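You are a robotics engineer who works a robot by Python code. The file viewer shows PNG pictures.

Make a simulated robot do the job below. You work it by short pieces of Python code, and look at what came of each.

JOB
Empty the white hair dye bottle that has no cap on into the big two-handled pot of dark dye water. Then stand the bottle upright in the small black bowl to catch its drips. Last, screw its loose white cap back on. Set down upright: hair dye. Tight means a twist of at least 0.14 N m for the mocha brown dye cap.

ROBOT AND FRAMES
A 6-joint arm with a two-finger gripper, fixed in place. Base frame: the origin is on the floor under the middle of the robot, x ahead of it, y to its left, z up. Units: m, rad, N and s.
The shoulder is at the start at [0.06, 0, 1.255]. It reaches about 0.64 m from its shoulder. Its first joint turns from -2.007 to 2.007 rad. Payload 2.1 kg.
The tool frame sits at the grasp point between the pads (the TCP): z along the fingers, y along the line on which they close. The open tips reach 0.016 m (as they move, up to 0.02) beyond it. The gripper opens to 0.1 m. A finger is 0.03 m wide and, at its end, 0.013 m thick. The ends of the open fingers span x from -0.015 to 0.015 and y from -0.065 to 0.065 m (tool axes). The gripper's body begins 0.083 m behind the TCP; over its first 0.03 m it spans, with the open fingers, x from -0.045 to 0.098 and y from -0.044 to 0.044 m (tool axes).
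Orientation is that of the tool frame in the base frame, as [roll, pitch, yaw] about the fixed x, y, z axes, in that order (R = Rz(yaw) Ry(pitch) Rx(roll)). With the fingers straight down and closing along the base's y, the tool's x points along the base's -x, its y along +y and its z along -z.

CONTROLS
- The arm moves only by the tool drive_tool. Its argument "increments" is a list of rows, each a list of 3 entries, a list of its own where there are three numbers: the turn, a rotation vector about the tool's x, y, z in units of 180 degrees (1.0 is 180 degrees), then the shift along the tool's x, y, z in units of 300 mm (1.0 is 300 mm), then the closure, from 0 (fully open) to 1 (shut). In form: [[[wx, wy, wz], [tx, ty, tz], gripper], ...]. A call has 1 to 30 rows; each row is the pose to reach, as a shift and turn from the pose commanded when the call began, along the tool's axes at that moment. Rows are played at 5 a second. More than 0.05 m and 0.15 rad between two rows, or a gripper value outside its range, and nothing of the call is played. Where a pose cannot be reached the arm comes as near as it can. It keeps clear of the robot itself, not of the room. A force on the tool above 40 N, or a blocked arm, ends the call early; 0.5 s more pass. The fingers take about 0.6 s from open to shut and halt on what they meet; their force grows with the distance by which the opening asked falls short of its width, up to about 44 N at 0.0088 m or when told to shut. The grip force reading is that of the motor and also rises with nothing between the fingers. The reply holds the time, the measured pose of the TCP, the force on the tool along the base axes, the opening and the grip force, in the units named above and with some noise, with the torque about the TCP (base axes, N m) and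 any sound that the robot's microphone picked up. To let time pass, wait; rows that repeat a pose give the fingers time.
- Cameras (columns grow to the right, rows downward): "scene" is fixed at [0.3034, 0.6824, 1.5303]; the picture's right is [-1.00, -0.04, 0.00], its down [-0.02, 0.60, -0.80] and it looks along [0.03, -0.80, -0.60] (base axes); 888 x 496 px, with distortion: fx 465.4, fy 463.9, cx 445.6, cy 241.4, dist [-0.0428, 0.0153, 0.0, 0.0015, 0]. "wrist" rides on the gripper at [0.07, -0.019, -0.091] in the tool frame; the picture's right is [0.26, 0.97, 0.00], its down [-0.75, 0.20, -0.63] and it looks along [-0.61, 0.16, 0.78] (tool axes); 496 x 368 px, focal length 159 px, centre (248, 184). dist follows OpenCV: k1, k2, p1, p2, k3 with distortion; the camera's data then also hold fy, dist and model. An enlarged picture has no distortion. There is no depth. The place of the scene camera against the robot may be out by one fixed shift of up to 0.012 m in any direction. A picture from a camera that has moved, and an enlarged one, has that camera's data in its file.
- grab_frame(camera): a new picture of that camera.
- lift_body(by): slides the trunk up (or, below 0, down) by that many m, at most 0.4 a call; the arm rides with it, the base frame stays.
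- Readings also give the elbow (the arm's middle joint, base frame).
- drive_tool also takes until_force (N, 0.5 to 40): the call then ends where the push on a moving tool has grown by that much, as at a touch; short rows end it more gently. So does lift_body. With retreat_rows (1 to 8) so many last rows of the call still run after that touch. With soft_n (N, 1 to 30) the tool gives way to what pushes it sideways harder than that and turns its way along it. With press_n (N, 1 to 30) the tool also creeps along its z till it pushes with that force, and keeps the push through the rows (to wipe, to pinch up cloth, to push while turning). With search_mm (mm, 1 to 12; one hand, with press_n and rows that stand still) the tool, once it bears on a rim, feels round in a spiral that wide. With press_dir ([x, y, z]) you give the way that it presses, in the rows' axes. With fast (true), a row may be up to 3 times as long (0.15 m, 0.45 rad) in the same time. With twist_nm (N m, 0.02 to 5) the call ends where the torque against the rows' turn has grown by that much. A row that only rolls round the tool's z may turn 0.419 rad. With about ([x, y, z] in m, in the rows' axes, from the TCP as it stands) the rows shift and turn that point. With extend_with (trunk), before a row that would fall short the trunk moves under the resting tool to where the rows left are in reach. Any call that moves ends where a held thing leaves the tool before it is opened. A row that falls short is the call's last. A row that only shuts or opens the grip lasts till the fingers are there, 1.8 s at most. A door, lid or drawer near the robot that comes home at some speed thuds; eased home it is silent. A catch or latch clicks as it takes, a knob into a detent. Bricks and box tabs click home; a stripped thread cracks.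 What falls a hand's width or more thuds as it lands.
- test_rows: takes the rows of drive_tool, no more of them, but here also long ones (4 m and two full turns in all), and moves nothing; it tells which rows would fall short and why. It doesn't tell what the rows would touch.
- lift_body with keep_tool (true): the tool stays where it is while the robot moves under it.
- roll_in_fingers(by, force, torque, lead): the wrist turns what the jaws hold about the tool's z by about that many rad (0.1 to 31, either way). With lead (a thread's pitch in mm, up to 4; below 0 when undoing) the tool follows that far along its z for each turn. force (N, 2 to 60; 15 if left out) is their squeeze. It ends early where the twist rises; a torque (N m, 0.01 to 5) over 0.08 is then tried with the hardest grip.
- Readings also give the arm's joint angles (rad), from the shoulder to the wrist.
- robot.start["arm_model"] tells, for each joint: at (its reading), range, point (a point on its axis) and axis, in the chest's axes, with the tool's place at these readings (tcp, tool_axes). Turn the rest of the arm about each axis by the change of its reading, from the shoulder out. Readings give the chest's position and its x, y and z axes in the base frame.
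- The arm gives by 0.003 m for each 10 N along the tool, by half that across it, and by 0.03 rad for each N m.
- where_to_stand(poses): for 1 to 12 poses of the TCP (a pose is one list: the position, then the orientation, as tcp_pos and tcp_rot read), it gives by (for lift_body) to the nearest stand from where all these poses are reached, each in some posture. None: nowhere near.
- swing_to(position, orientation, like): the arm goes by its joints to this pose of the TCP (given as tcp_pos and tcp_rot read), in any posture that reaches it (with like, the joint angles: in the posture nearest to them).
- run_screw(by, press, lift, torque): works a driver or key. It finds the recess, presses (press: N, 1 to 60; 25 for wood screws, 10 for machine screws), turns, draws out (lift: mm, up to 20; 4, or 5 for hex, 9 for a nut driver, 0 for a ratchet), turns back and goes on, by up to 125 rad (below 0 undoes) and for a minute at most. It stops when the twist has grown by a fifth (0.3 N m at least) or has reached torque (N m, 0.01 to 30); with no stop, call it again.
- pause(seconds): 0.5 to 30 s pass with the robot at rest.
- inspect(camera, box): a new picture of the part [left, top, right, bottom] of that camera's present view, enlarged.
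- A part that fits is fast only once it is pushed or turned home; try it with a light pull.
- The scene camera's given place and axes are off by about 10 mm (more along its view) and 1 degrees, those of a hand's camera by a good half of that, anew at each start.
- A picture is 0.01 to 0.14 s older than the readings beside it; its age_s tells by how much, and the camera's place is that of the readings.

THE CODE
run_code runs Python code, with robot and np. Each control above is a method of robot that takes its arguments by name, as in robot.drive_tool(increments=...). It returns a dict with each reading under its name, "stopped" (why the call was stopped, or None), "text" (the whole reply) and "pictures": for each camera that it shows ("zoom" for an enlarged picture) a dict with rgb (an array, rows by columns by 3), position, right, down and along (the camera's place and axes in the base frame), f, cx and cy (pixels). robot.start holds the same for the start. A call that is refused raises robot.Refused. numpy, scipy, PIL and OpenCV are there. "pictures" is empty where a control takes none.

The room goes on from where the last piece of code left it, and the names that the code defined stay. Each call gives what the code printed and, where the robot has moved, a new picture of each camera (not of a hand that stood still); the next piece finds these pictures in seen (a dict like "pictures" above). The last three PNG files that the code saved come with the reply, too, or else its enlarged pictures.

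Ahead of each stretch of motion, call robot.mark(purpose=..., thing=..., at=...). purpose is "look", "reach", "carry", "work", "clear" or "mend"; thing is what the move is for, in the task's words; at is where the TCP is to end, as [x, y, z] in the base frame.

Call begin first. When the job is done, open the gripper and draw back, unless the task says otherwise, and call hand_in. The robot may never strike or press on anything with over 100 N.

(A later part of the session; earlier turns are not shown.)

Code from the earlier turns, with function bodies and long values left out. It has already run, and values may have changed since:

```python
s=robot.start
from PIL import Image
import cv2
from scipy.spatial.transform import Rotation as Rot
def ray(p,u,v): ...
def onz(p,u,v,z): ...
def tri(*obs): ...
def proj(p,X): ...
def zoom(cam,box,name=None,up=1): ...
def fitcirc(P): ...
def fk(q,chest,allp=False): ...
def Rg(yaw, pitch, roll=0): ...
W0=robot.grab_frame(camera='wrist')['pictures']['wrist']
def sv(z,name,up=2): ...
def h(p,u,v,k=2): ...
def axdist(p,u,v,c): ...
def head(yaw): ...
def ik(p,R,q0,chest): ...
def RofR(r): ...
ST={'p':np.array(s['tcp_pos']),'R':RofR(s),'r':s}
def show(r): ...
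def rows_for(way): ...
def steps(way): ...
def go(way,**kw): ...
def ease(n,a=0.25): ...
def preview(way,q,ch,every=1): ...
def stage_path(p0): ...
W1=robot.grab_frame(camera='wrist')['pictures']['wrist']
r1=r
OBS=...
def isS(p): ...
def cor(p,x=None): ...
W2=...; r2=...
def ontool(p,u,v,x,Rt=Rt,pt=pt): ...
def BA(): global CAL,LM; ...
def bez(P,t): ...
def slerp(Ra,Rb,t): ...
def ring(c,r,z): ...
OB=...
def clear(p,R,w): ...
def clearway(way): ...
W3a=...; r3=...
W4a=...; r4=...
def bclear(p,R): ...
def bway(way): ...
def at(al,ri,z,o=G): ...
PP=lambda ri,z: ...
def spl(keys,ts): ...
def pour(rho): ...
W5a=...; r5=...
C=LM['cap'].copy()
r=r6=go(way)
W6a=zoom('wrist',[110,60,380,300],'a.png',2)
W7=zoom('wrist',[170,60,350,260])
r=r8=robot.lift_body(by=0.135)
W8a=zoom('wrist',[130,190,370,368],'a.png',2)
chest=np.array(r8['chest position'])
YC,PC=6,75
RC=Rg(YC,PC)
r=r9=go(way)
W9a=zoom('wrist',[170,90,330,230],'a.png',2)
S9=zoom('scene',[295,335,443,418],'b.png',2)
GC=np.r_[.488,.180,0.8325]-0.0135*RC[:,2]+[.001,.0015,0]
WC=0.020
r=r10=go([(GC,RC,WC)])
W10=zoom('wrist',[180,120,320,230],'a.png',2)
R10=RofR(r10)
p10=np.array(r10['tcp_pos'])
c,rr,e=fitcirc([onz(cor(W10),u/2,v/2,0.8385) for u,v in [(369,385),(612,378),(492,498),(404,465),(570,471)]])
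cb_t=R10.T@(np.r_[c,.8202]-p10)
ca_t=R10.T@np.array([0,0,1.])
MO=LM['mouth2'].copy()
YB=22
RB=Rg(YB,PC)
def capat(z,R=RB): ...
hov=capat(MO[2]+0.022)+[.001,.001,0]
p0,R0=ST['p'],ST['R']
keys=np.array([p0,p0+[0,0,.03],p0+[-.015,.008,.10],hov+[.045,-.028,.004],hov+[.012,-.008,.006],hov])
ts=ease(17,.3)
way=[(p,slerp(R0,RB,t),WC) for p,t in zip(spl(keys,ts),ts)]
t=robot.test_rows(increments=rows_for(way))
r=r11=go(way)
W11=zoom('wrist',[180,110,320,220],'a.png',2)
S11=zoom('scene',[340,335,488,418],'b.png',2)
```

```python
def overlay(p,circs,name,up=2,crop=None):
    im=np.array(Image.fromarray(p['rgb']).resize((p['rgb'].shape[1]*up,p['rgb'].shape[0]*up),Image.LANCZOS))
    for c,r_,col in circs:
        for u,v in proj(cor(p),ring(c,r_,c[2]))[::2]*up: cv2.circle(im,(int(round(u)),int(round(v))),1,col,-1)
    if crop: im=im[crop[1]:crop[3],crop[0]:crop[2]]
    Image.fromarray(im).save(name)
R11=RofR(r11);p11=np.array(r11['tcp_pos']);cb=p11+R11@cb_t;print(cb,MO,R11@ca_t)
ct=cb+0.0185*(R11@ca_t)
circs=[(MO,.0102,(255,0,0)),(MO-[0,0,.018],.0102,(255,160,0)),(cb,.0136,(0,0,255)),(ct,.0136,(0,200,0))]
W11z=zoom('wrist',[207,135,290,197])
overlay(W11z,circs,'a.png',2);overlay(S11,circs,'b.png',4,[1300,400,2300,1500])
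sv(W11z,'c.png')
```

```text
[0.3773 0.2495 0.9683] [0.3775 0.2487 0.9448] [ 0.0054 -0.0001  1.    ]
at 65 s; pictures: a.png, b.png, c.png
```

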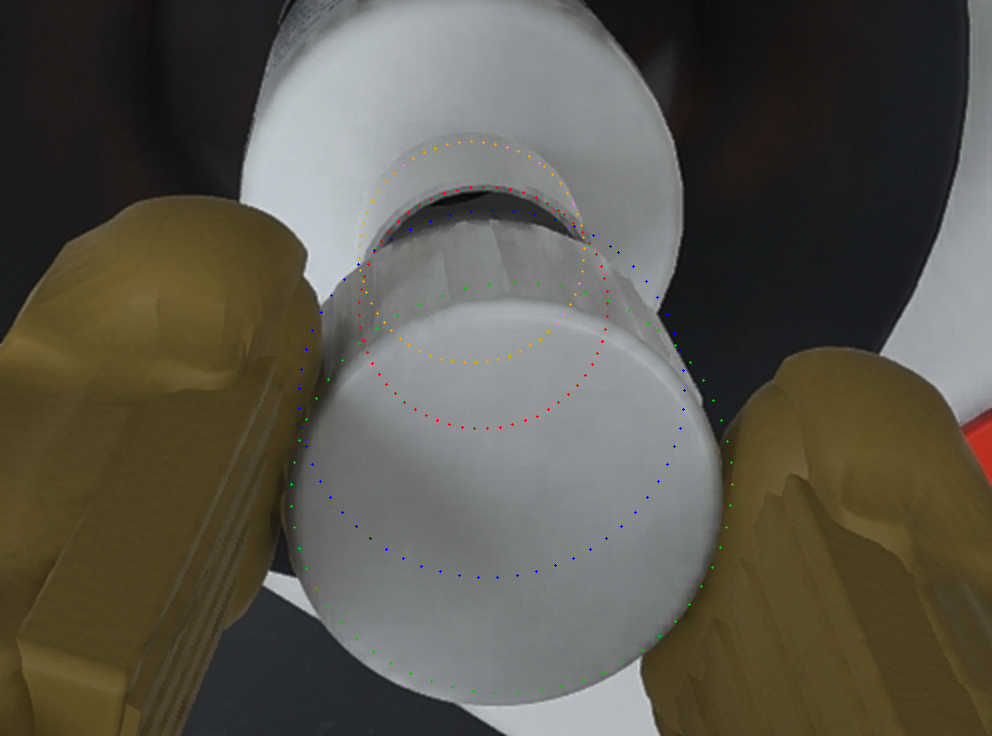

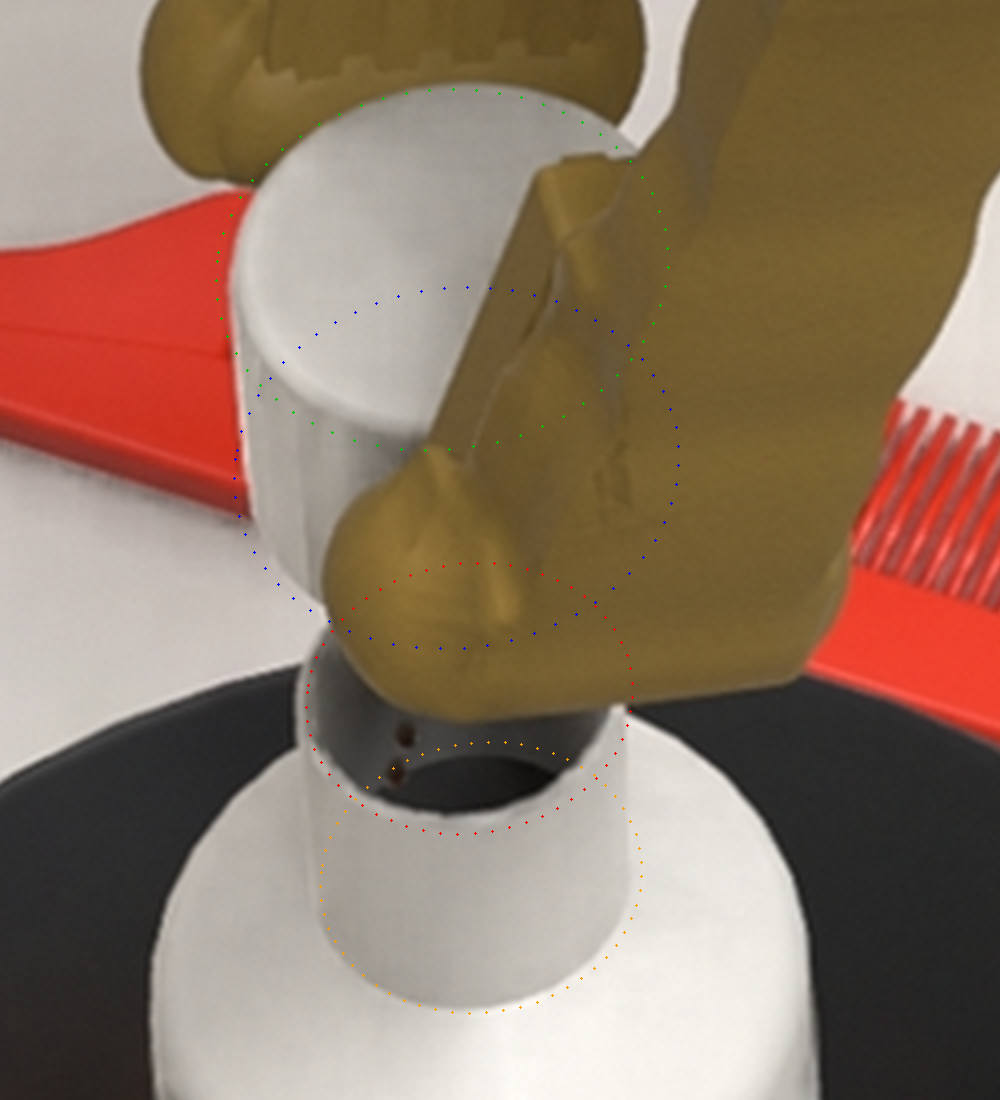

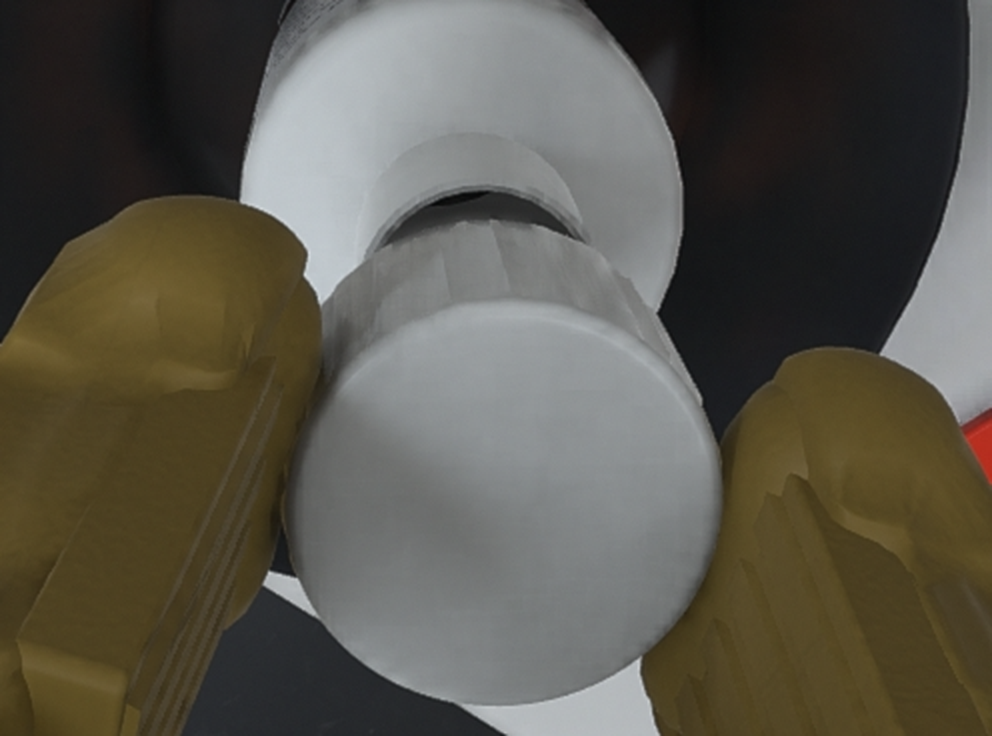

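```python
p0=ST['p'];tg=p0+[.0013,-.0007,-.021]
r=r12=go([(p0+(tg-p0)*t,RB,WC) for t in ease(5,.4)])
cb_t2=cb_t+R11.T@np.array([-.0009,0,0])
R12=RofR(r);cb=np.array(r['tcp_pos'])+R12@cb_t2;print(cb,MO,R12@ca_t)
circs=[(MO,.0102,(255,0,0)),(MO-[0,0,.018],.0102,(255,160,0)),(MO-[0,0,.031],.0212,(255,0,255)),(cb,.0136,(0,0,255)),(cb+0.0185*(R12@ca_t),.0136,(0,200,0))]
W12=zoom('wrist',[207,130,290,192]);S12=zoom('scene',[340,335,488,418])
overlay(W12,circs,'a.png',2);overlay(S12,circs,'b.png',4,[1300,600,2300,1700])
```

```text
time: 65.9
tcp_pos: [0.3736, 0.2465, 0.9724]
tcp_rot: [3.14, -0.257, 0.38]
wrist_force: [-0.8, -0.4, 0.4]
torque: [0.01, 0.0, -0.04]
width: 0.027
finger_force: 25.7
joint angles: [-0.712, 0.681, 0.0, 1.473, -0.124, 0.745, -2.73]
elbow: [0.1814, 0.1066, 1.2724]
joints allow a turn about the tool's z of: [5.76, -0.175]
trunk travel left (down, up): [-0.755, 0.235]
chest position: [0.0002, -0.0002, 1.1201]
chest axes: [[1.0, 0.0, 0.0], [0.0, 1.0, -0.0003], [0.0, 0.0003, 1.0]]
err [-0.0023 -0.0002  0.0014] [-0.0032  0.0039 -0.0044]
[0.3766 0.2487 0.9472] [0.3775 0.2487 0.9448] [0.005 0.001 1.   ]
at 66 s; pictures: scene, wrist, a.png, b.png
```

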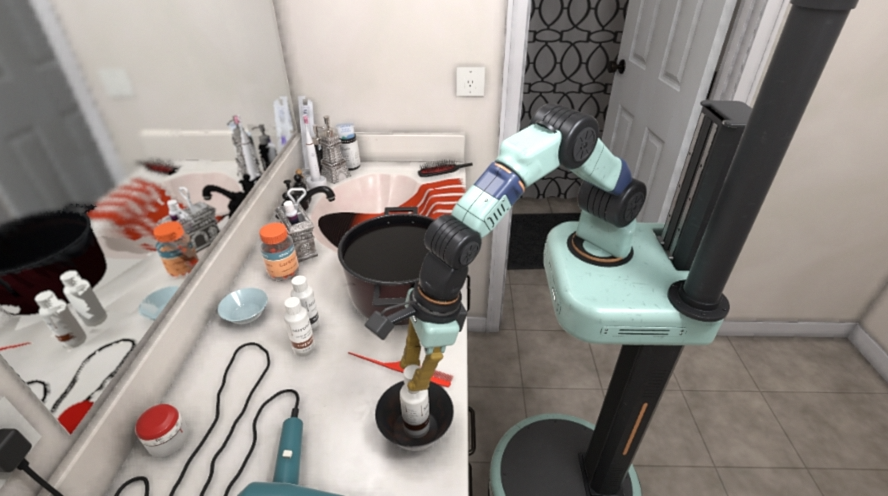

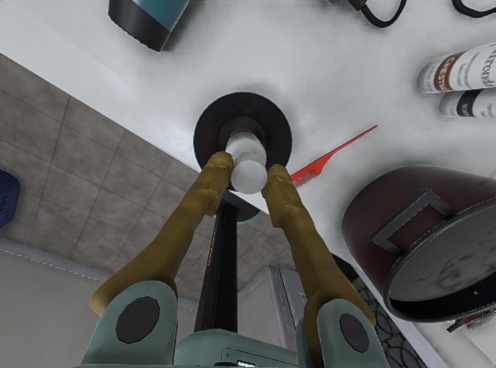

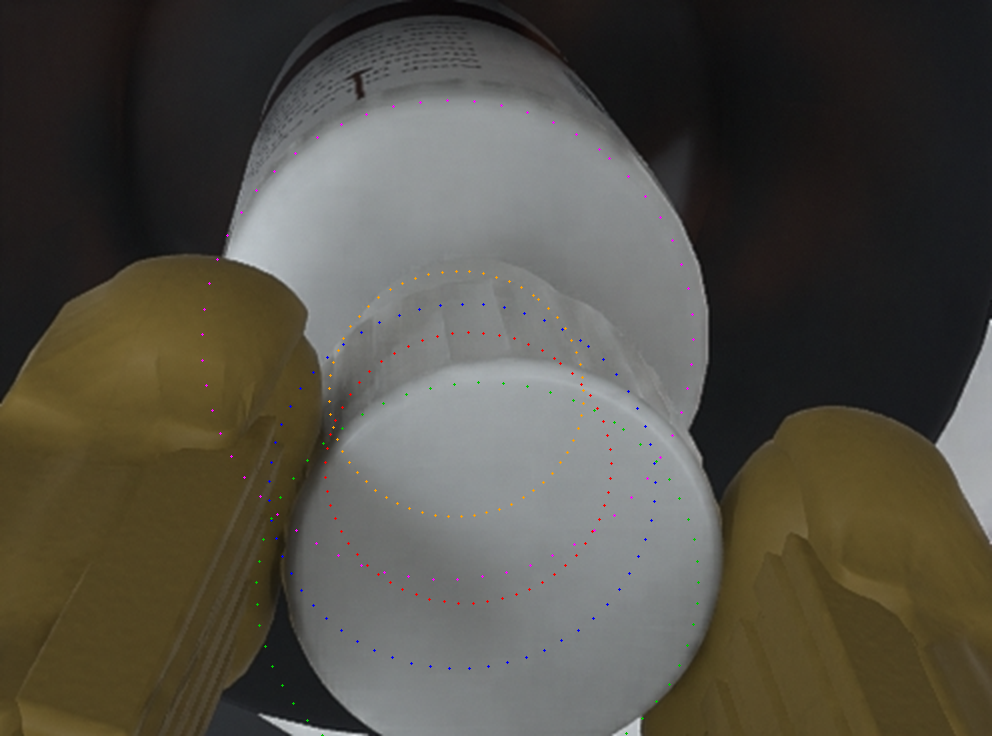

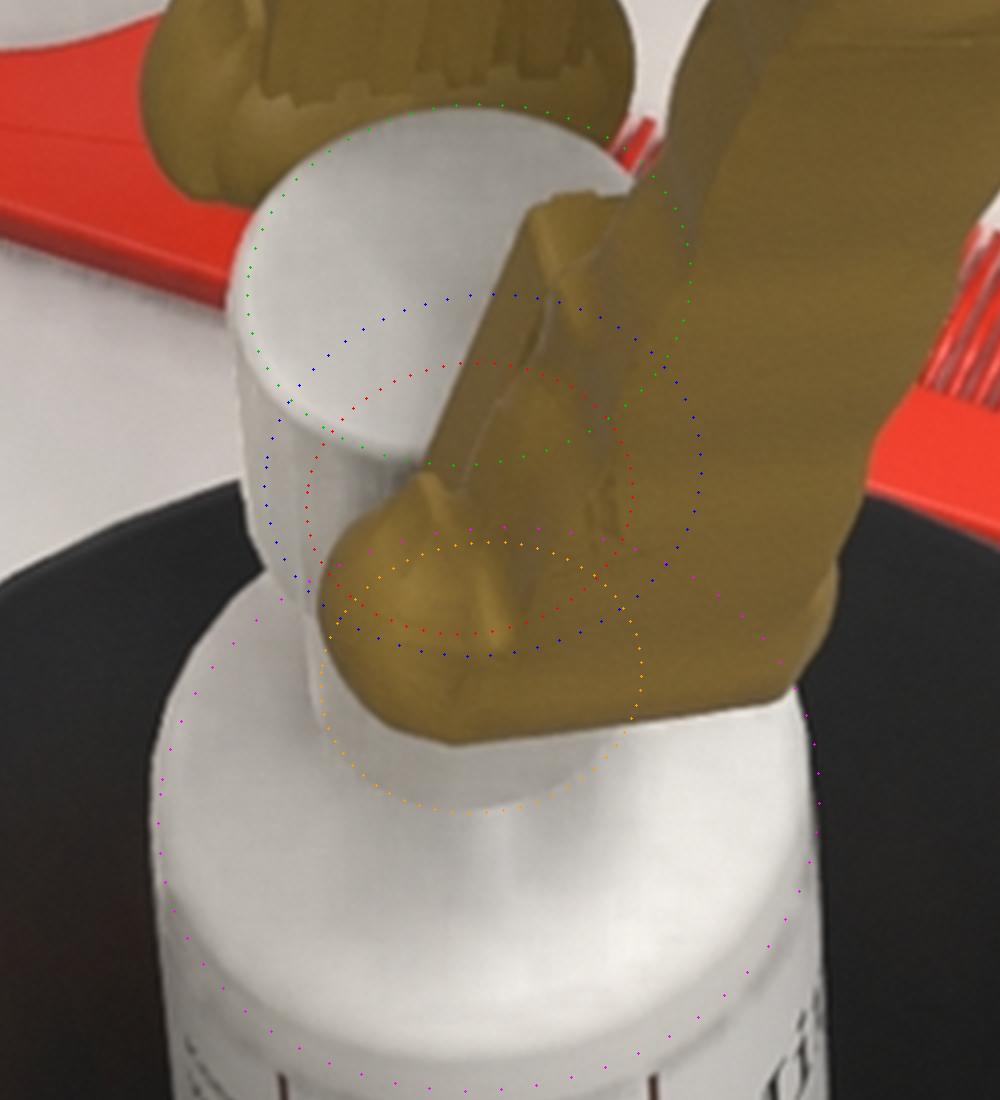

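```python
p0=ST['p'].copy();PCMD=p0.copy()
r=r13=go([(p0+[0,0,-.002*i],RB,WC) for i in range(1,12)],until_force=3)
print('cap bottom',np.array(r['tcp_pos'])+RofR(r)@cb_t)
W13=zoom('wrist',[195,115,305,200],'a.png',2);S13=zoom('scene',[340,355,488,438],'b.png',2)
```

```text
time: 68.2
tcp_pos: [0.3745, 0.2469, 0.9574]
tcp_rot: [3.14, -0.257, 0.38]
wrist_force: [-0.4, -0.5, 0.0]
torque: [0.0, 0.01, -0.03]
width: 0.027
finger_force: 25.3
joint angles: [-0.71, 0.716, 0.0, 1.485, -0.129, 0.7, -2.723]
elbow: [0.1852, 0.1076, 1.266]
joints allow a turn about the tool's z of: [5.76, -0.175]
trunk travel left (down, up): [-0.755, 0.235]
chest position: [0.0001, -0.0002, 1.1201]
chest axes: [[1.0, 0.0, 0.0001], [0.0, 1.0, -0.0003], [-0.0001, 0.0003, 1.0]]
stopped in row 9: the force on the tool changed by as much as was asked; the commanded pose now lies on the row's line, as far along as the tool got
err [-0.0014  0.0002  0.0084] [-0.0032  0.0039 -0.0044]
cap bottom [0.3784 0.2491 0.9322]
at 68 s; pictures: scene, wrist, a.png, b.png
```

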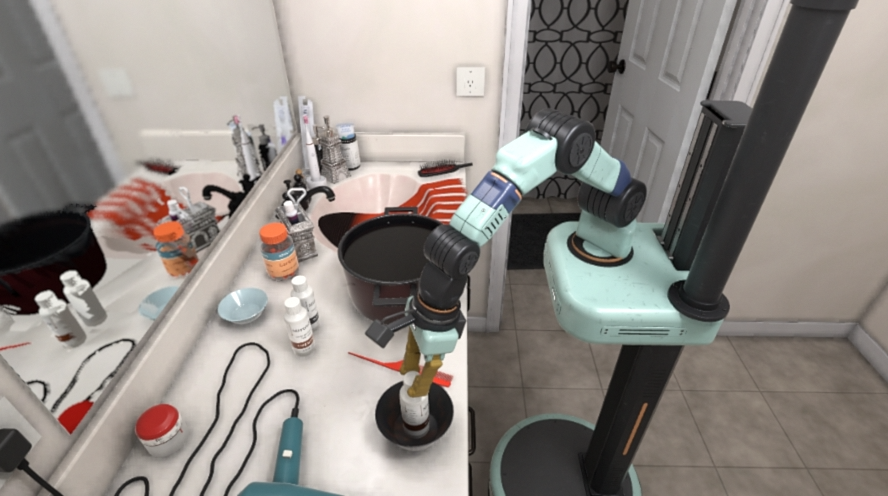

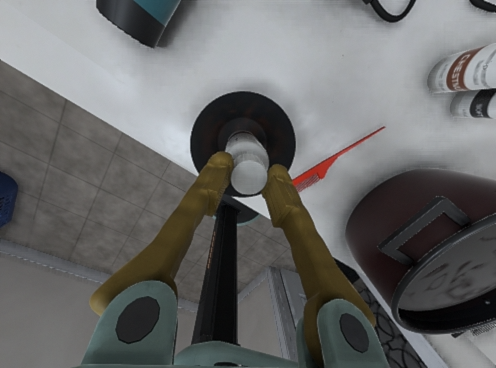

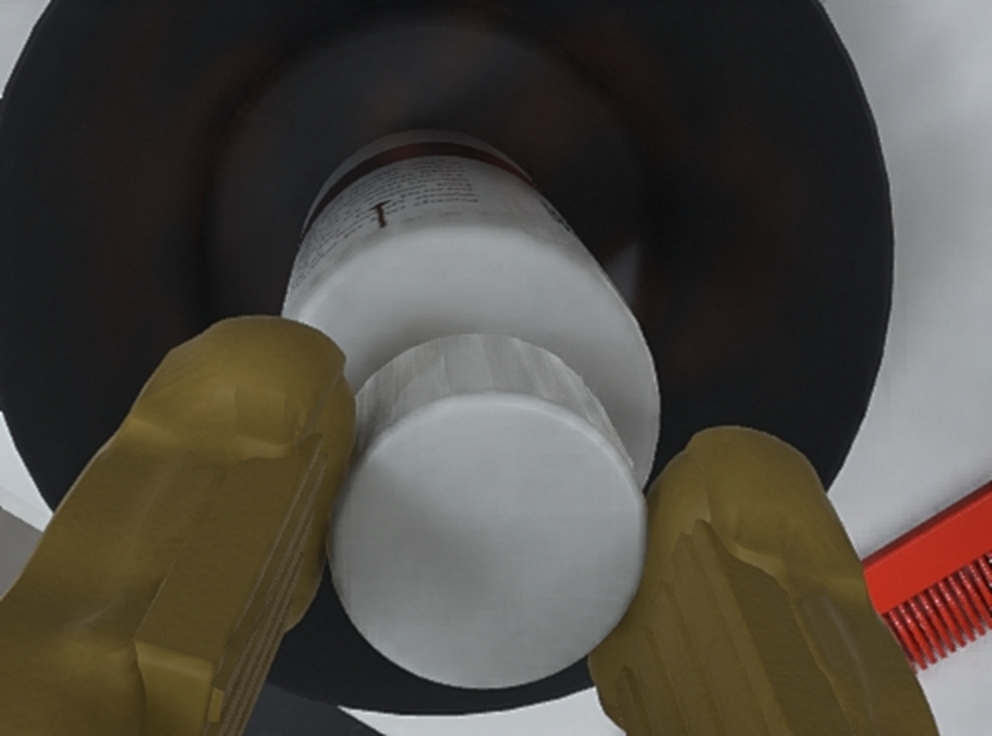

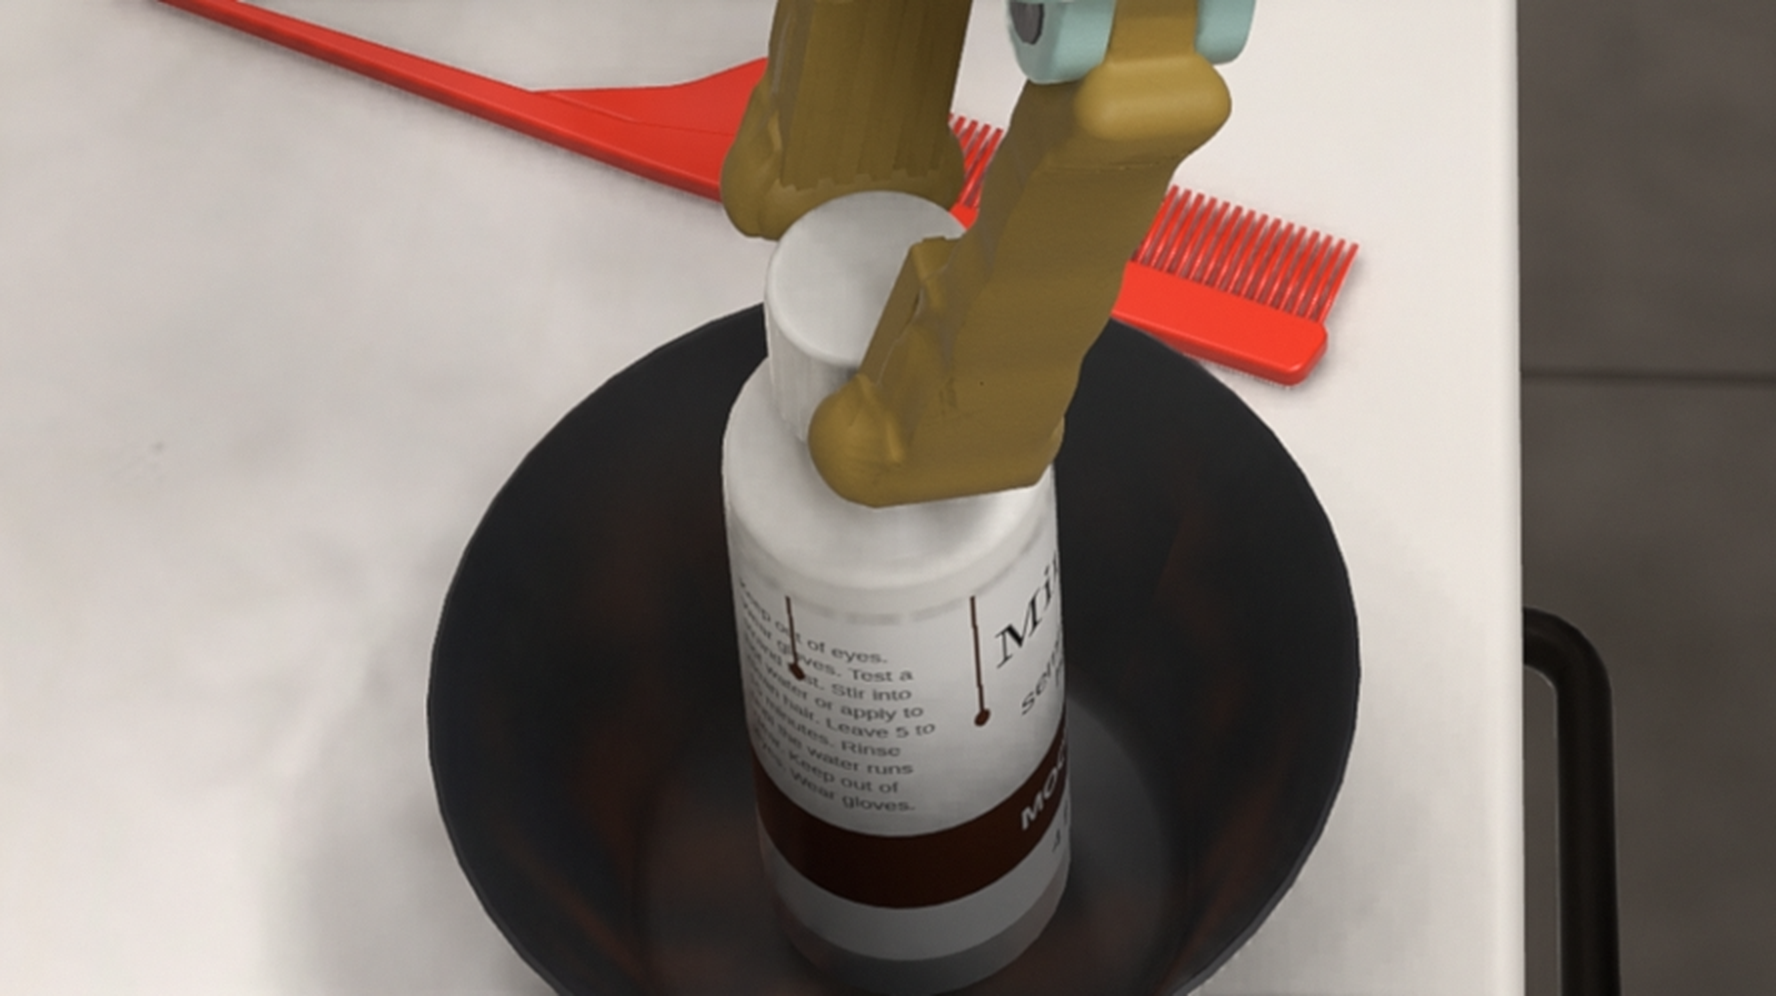

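```python
ST.update(p=np.r_[PCMD[:2],0.9567],R=RB)
RV=Rg(28,90)
PV=np.array([0.379,0.2495,0.9555])
robot.mark(purpose='reach',thing='white cap, along its axis',at=PV.tolist())
p0=ST['p']
r=go([(p0,RB,0.038)])
assert r['width']>0.034
way=[(p0+(PV-p0)*t,slerp(RB,RV,t),0.038) for t in ease(6,.35)]
t=robot.test_rows(increments=rows_for(way));print(t['text'])
assert 'every row' in t['text']
r=r14=go(way)
W14=zoom('wrist',[195,125,305,210],'a.png',2);S14=zoom('scene',[340,355,488,438],'b.png',2)
```

```text
time: 69.1
tcp_pos: [0.3749, 0.245, 0.9569]
tcp_rot: [3.14, -0.257, 0.38]
wrist_force: [0.3, 0.2, 0.2]
mean force: [-0.11, 0.31, 0.52]
torque: [-0.04, 0.04, -0.02]
width: 0.0376
finger_force: 0.0
joint angles: [-0.709, 0.714, 0.0, 1.492, -0.131, 0.695, -2.723]
elbow: [0.1852, 0.1076, 1.266]
joints allow a turn about the tool's z of: [5.76, -0.175]
trunk travel left (down, up): [-0.755, 0.235]
chest position: [0.0002, -0.0002, 1.1201]
chest axes: [[1.0, 0.0, 0.0], [0.0, 1.0, -0.0003], [0.0, 0.0003, 1.0]]
err [-0.001  -0.0017  0.0002] [-0.0032  0.0039 -0.0044]
every row is in reach
time: 70.6
tcp_pos: [0.3786, 0.2476, 0.9563]
tcp_rot: [3.14, 0.005, 0.486]
wrist_force: [-0.4, 1.3, 0.1]
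torque: [0.02, -0.03, 0.01]
width: 0.0376
finger_force: 0.1
joint angles: [-0.661, 1.031, 0.0, 0.834, -0.002, 1.279, -2.967]
elbow: [0.2193, 0.1255, 1.2031]
joints allow a turn about the tool's z of: [5.934, 0.0]
trunk travel left (down, up): [-0.755, 0.235]
chest position: [0.0003, -0.0002, 1.1201]
chest axes: [[1.0, 0.0, -0.0001], [0.0, 1.0, -0.0003], [0.0001, 0.0003, 1.0]]
err [-0.0004 -0.0019  0.0008] [-0.0037  0.0037 -0.0027]
at 71 s; pictures: scene, wrist, a.png, b.png
```

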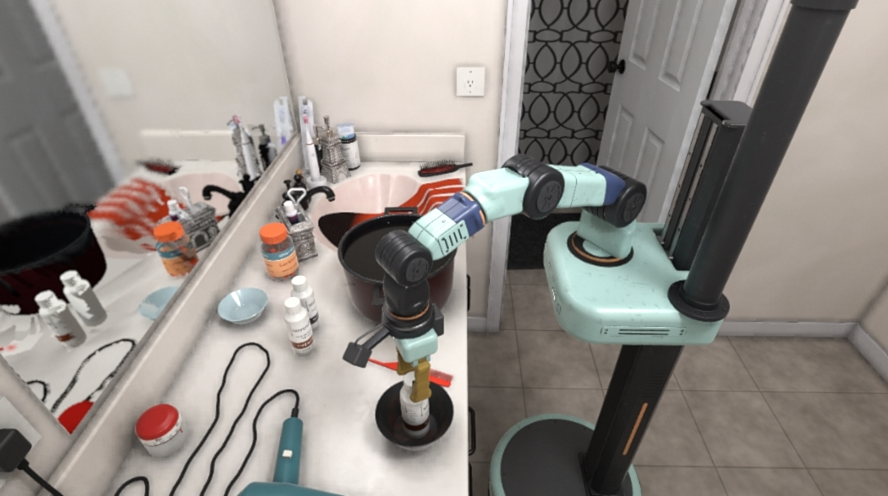

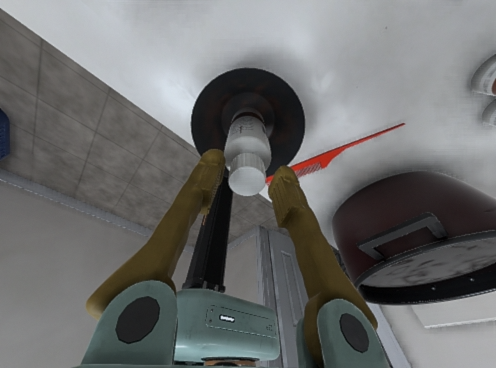

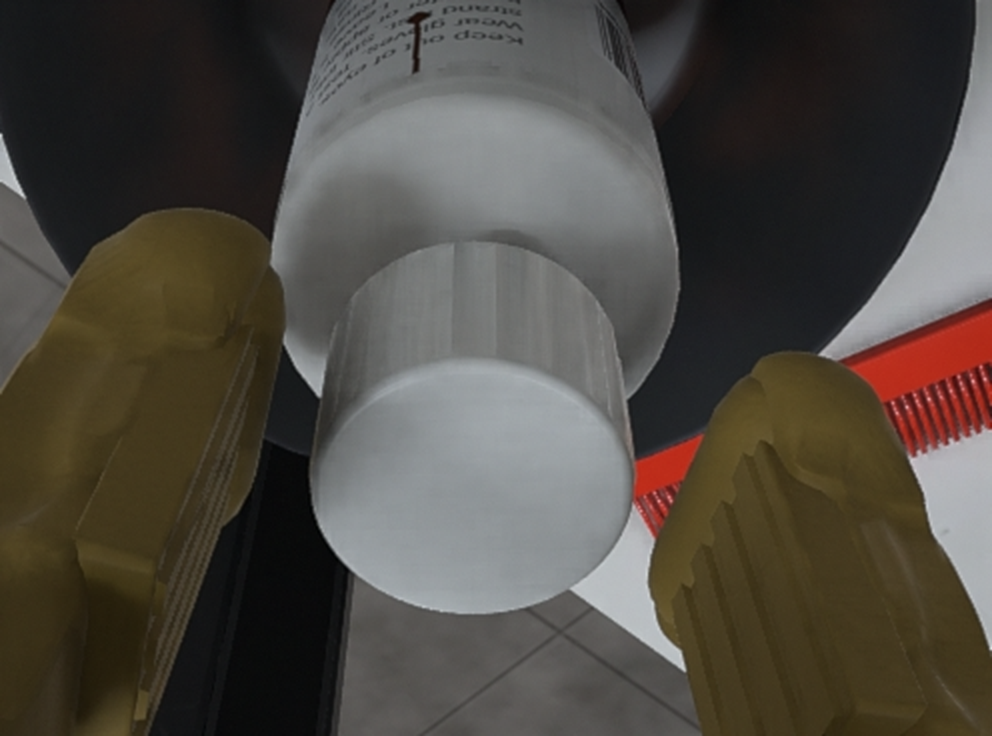

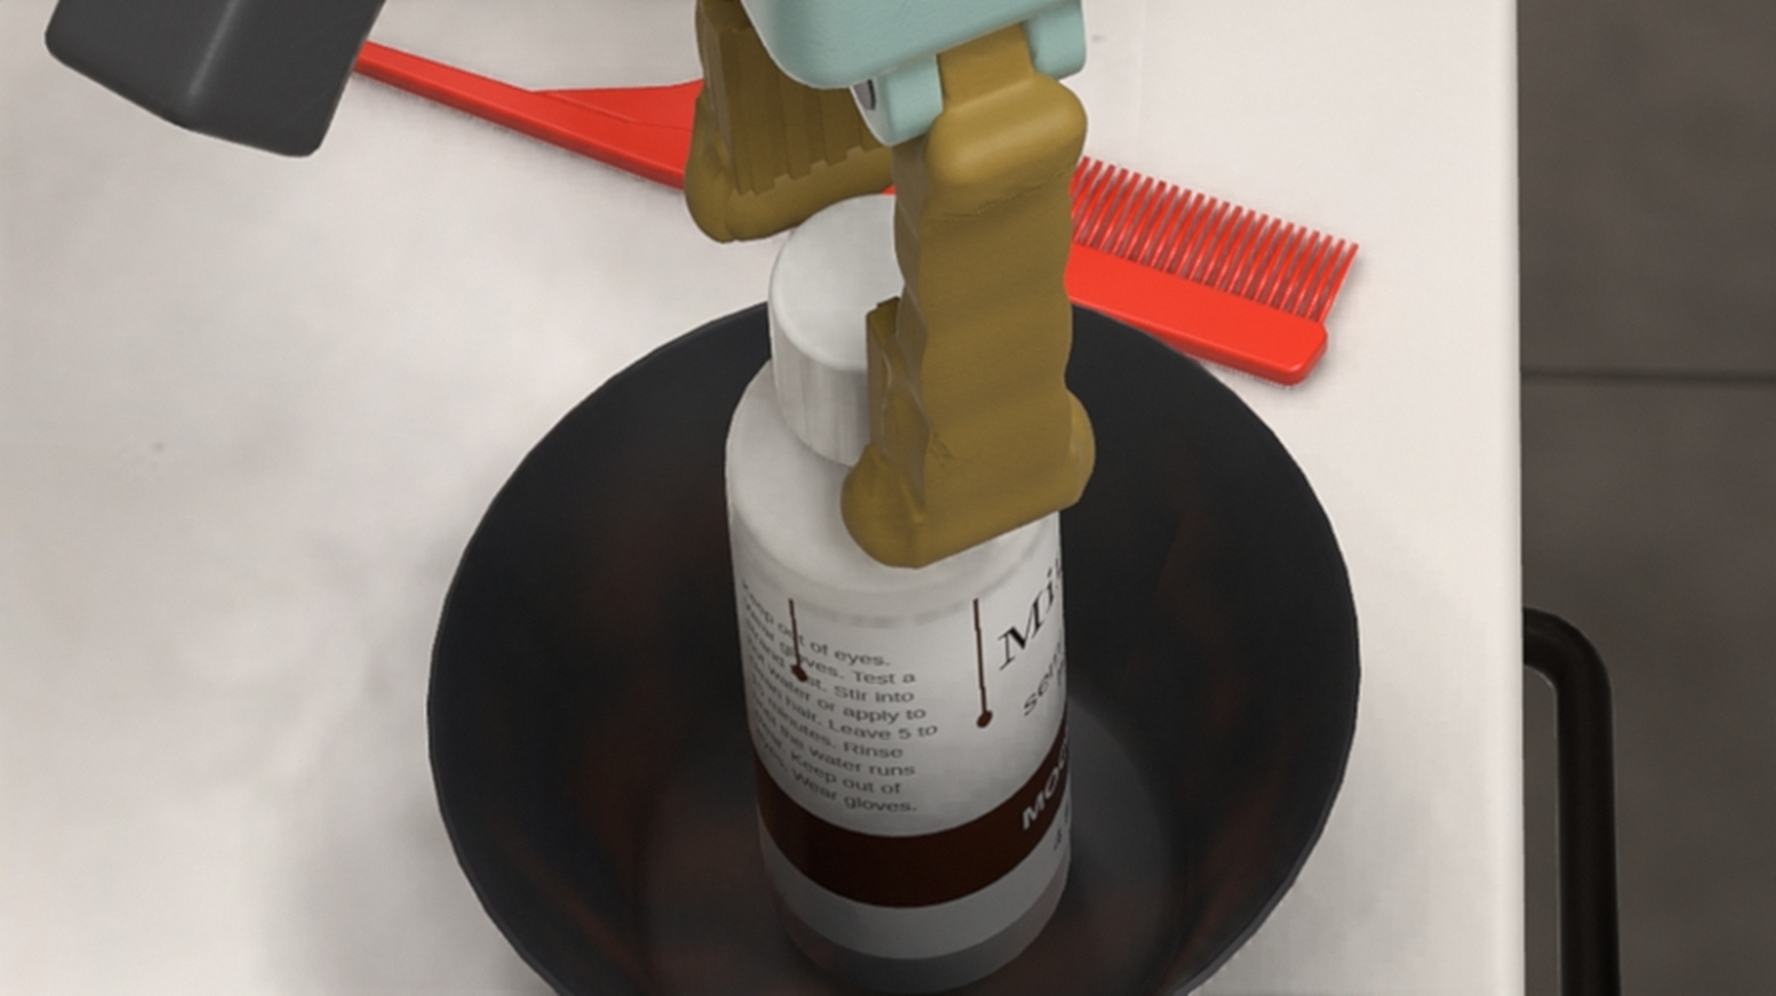

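```python
rr=robot.inspect(camera='wrist',box=[195,125,305,210]);print([k for k in rr]);
offs=[RofR(a).T@(b['position']-np.array(a['tcp_pos'])) for a,b in [(s,W0),(r1,W1),(r2,W2),(r3,W3a),(r4,W4a),(r5,W5a),(r6,W6a),(r8,W8a),(r9,W9a),(r10,W10),(r11,W11),(r12,W12),(r13,W13),(r14,W14)]]
print(np.array(offs)*1000);HE=np.mean(offs,0);print(HE,np.std(offs,0))
R14=RofR(r14);p14=W14['position']-R14@HE;print(p14)
for z in (0.949,0.950,0.951,0.952):
    c,r_,e=fitcirc([onz(cor(W14),u/2,v/2,z) for u,v in [(311,490),(635,490),(475,614),(350,569),(590,577),(400,599),(550,599)]])
    print(z,c,round(r_,4),round(e,5),R14.T@(np.r_[c,z]-p14))
# scene check: midpoint of the outer tip bulbs against cap's left edge
print('cap edge',axdist(cor(S14),770/2,320/2,MO))
for y,(u,v) in [(0.0253,(685,185)),(-0.0253,(842,505))]:
    P=p14+R14@[0.0085,y,0.0135];print(axdist(cor(S14),u/2,v/2,P))
print(axdist(cor(S14),1095/2,450/2,p14+R14@[-0.0085,-.0253,0.0135]))
```

```text
['stopped', 'text', '4.33 times; it has an f, cx and cy of its own', 'pictures']
[[ 71.58   -17.2889 -90.2387]
 [ 68.9797 -17.4875 -90.0414]
 [ 70.1608 -19.6407 -91.9645]
 [ 68.7429 -17.9323 -91.8906]
 [ 68.048  -18.5453 -91.4196]
 [ 67.9783 -20.4875 -92.6213]
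 [ 70.0171 -18.9094 -90.3421]
 [ 67.9668 -19.5536 -91.3711]
 [ 68.4199 -20.1397 -91.0358]
 [ 70.6561 -20.3419 -92.3003]
 [ 67.9919 -20.355  -91.532 ]
 [ 69.4654 -19.1916 -89.9264]
 [ 69.2849 -17.7232 -90.6953]
 [ 68.945  -18.8349 -91.576 ]]
[ 0.0692 -0.019  -0.0912] [0.0011 0.0011 0.0008]
[0.3785 0.2473 0.9567]
0.949 [0.3772 0.2465] 0.014 0.00011 [-0.0016  0.0001  0.0077]
0.95 [0.3778 0.247 ] 0.0139 0.00011 [-0.0008 -0.0001  0.0067]
0.951 [0.3783 0.2475] 0.0137 0.00011 [-0.     -0.0003  0.0057]
0.952 [0.3789 0.2481] 0.0136 0.0001 [ 0.0007 -0.0005  0.0047]
cap edge -0.014365839713492768
-0.007192542747876353
-0.006613540907686069
0.008872795997866575
at 71 s; pictures: 115_zoom.png
```

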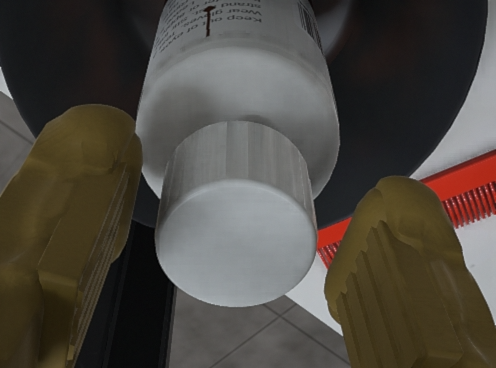

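```python
robot.mark(purpose='work',thing='screw the white cap on',at=(PV-[0,0,.004]).tolist())
WS=0.015
r=go([(PV,RV,WS)])
g=1-WS/0.1
angs=np.cumsum([0,0,.08,.16]+[.24]*13+[.16,.08])
r=r15=robot.drive_tool(increments=[[[0,0,float(a/np.pi)],[0,0,0],g] for a in angs],press_n=14,twist_nm=0.16);show(r)
W15=zoom('wrist',[175,70,325,210],'a.png',2);S15=zoom('scene',[340,365,488,448],'b.png',2)
```

```text
time: 71.4
tcp_pos: [0.3787, 0.2479, 0.9567]
tcp_rot: [3.14, 0.005, 0.486]
wrist_force: [1.3, 0.0, 0.2]
mean force: [-0.14, 0.18, 0.51]
torque: [-0.01, 0.02, 0.01]
width: 0.0269
finger_force: 44.0
joint angles: [-0.663, 1.035, 0.0, 0.827, -0.002, 1.285, -2.965]
elbow: [0.2193, 0.1255, 1.2031]
joints allow a turn about the tool's z of: [5.934, 0.0]
trunk travel left (down, up): [-0.755, 0.235]
chest position: [0.0002, -0.0002, 1.1201]
chest axes: [[1.0, 0.0, 0.0], [0.0, 1.0, -0.0003], [0.0, 0.0003, 1.0]]
err [-0.0003 -0.0016  0.0012] [-0.0037  0.0037 -0.0027]
time: 75.6
tcp_pos: [0.3775, 0.2489, 0.953]
tcp_rot: [3.136, 0.008, -3.102]
wrist_force: [0.8, -0.6, 13.2]
torque: [-0.01, -0.07, 0.02]
width: 0.0269
finger_force: 43.1
joint angles: [-0.663, 1.023, 0.0, 0.869, 0.0, 1.243, 0.625]
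elbow: [0.2163, 0.1255, 1.2069]
joints allow a turn about the tool's z of: [2.269, -3.491]
trunk travel left (down, up): [-0.755, 0.235]
chest position: [-0.0025, -0.0006, 1.1195]
chest axes: [[1.0, -0.0001, 0.0012], [0.0001, 1.0, 0.001], [-0.0012, -0.001, 1.0]]
at 76 s; pictures: scene, wrist, a.png, b.png
```

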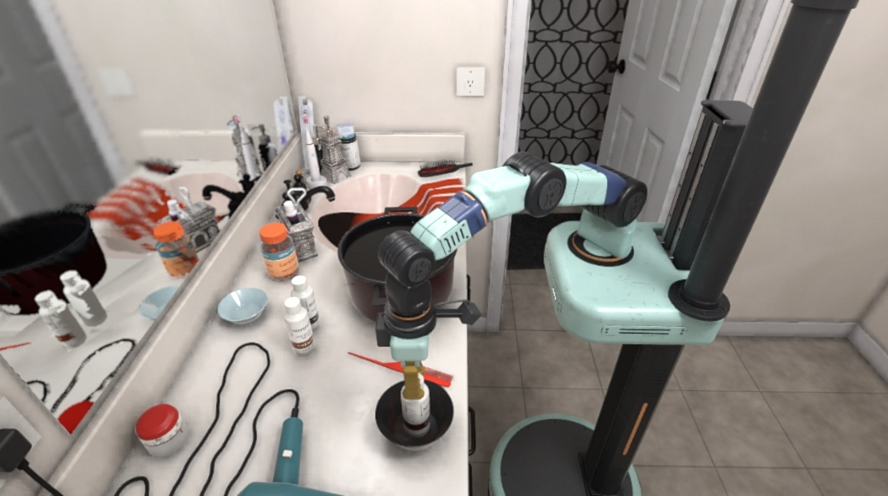

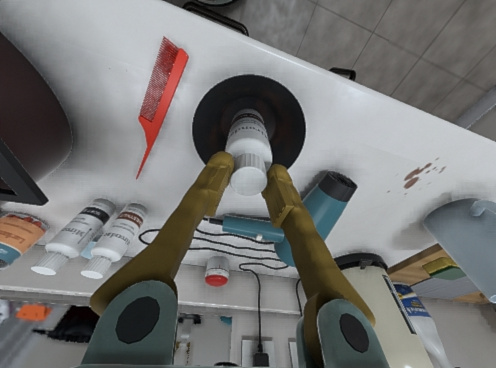

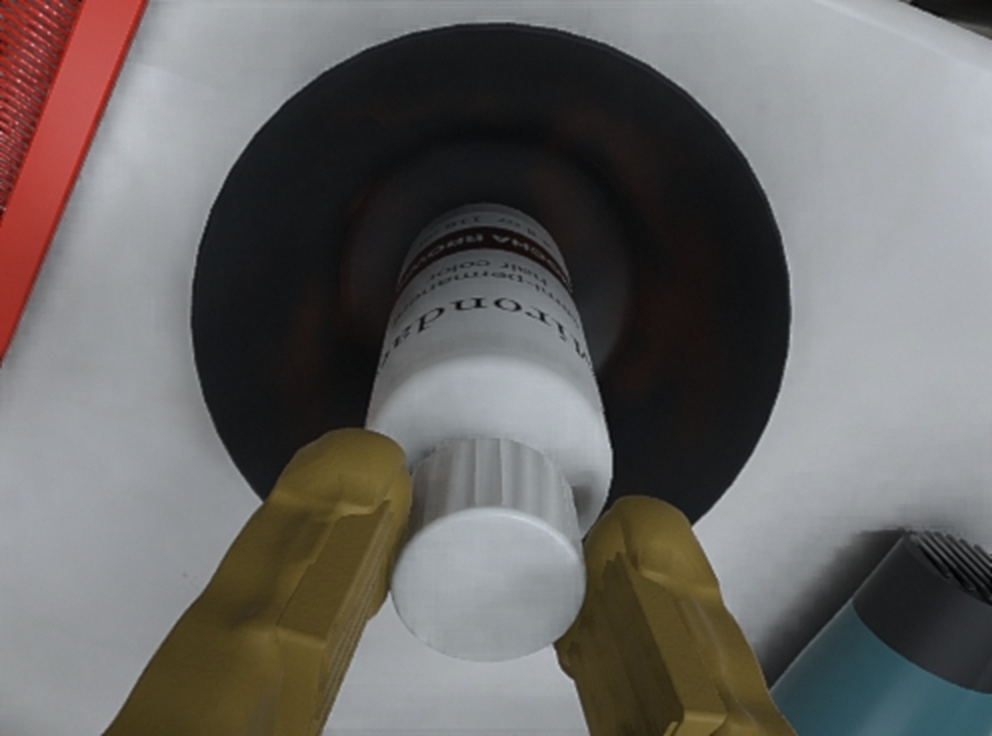

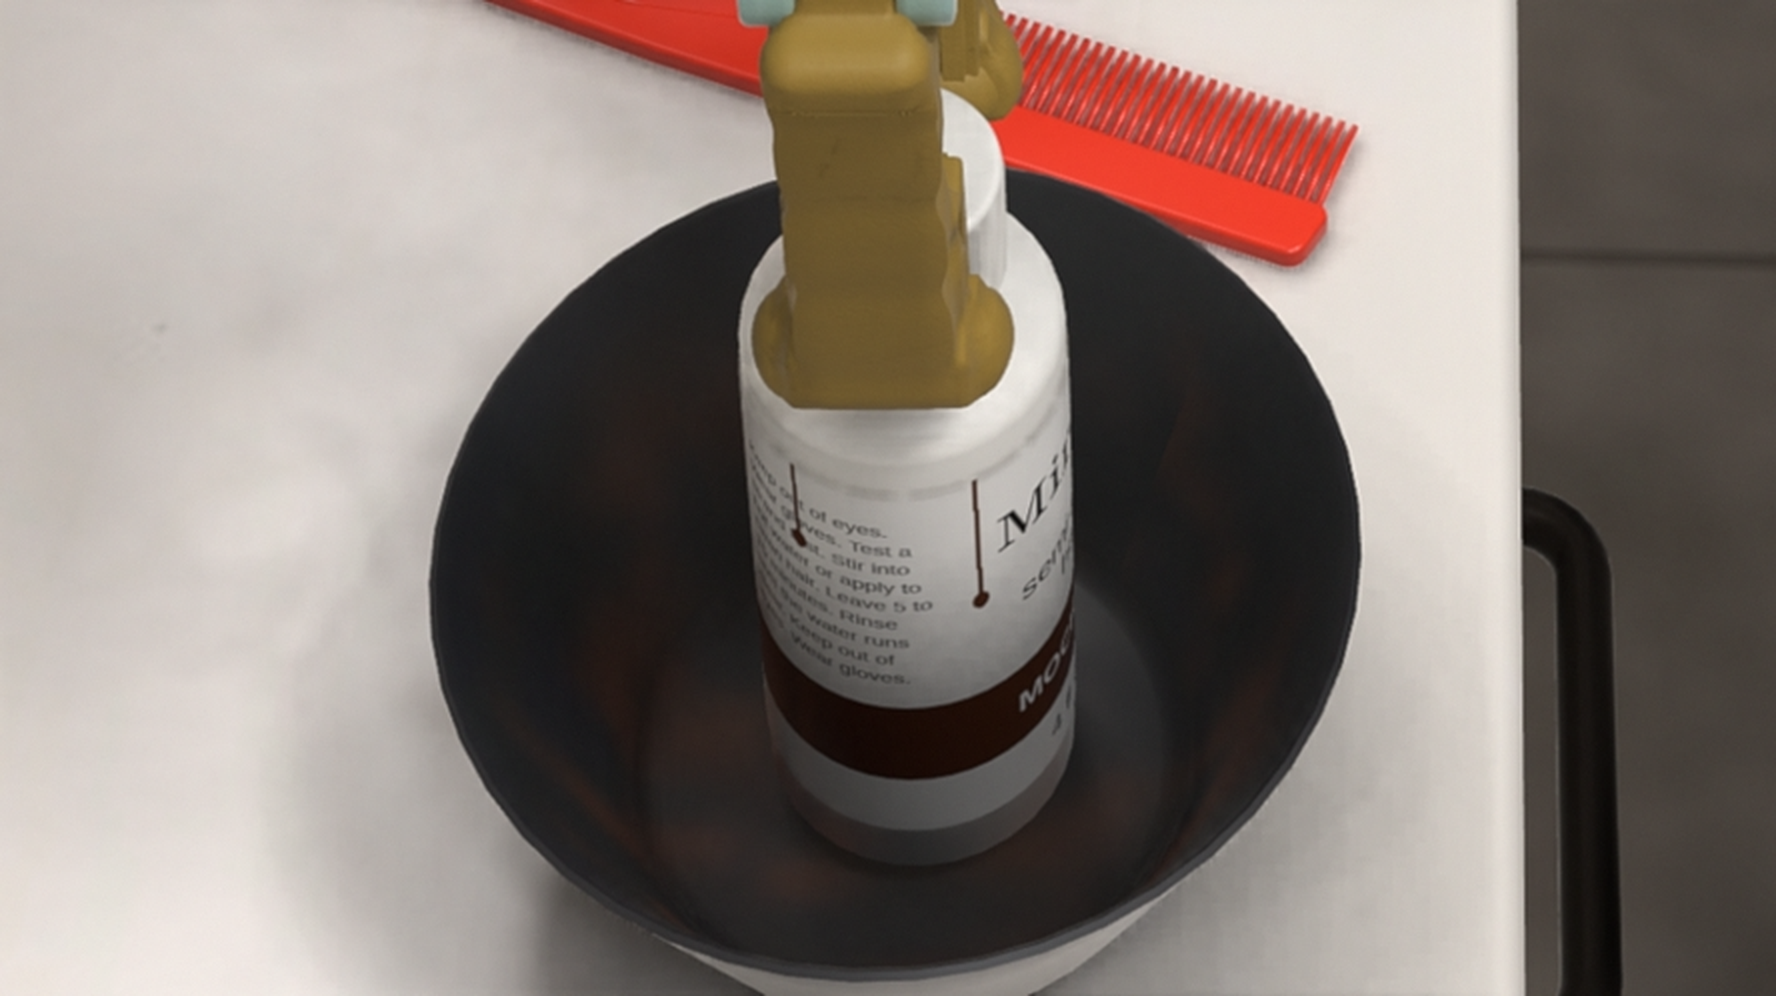

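```python
Rn=RV@Rot.from_euler('z',angs[-1]).as_matrix()
sh=Rn.T@np.array([0.0018,0,0])/0.3
a2=np.cumsum([0,0,.05]+[.09]*24)
rows=[[[0,0,float(a/np.pi)],(sh*min(1,(i+1)/3)).tolist(),g] for i,a in enumerate(a2)]
r=r16=robot.drive_tool(increments=rows,press_n=24,twist_nm=0.18);show(r)
W16=zoom('wrist',[175,70,325,210],'a.png',2);S16=zoom('scene',[340,365,488,448],'b.png',2)
```

```text
time: 82.2
tcp_pos: [0.3786, 0.2478, 0.953]
tcp_rot: [3.134, -0.01, 0.97]
wrist_force: [-0.8, 0.8, 23.7]
torque: [-0.03, 0.0, 0.14]
width: 0.0269
finger_force: 43.7
joint angles: [-0.663, 1.04, 0.0, 0.841, -0.005, 1.253, 2.838]
elbow: [0.2171, 0.1291, 1.2068]
joints allow a turn about the tool's z of: [0.175, -5.76]
trunk travel left (down, up): [-0.755, 0.235]
chest position: [-0.002, -0.0019, 1.1206]
chest axes: [[1.0, 0.0, 0.0031], [0.0, 1.0, 0.0018], [-0.0031, -0.0018, 1.0]]
at 82 s; pictures: scene, wrist, a.png, b.png
```

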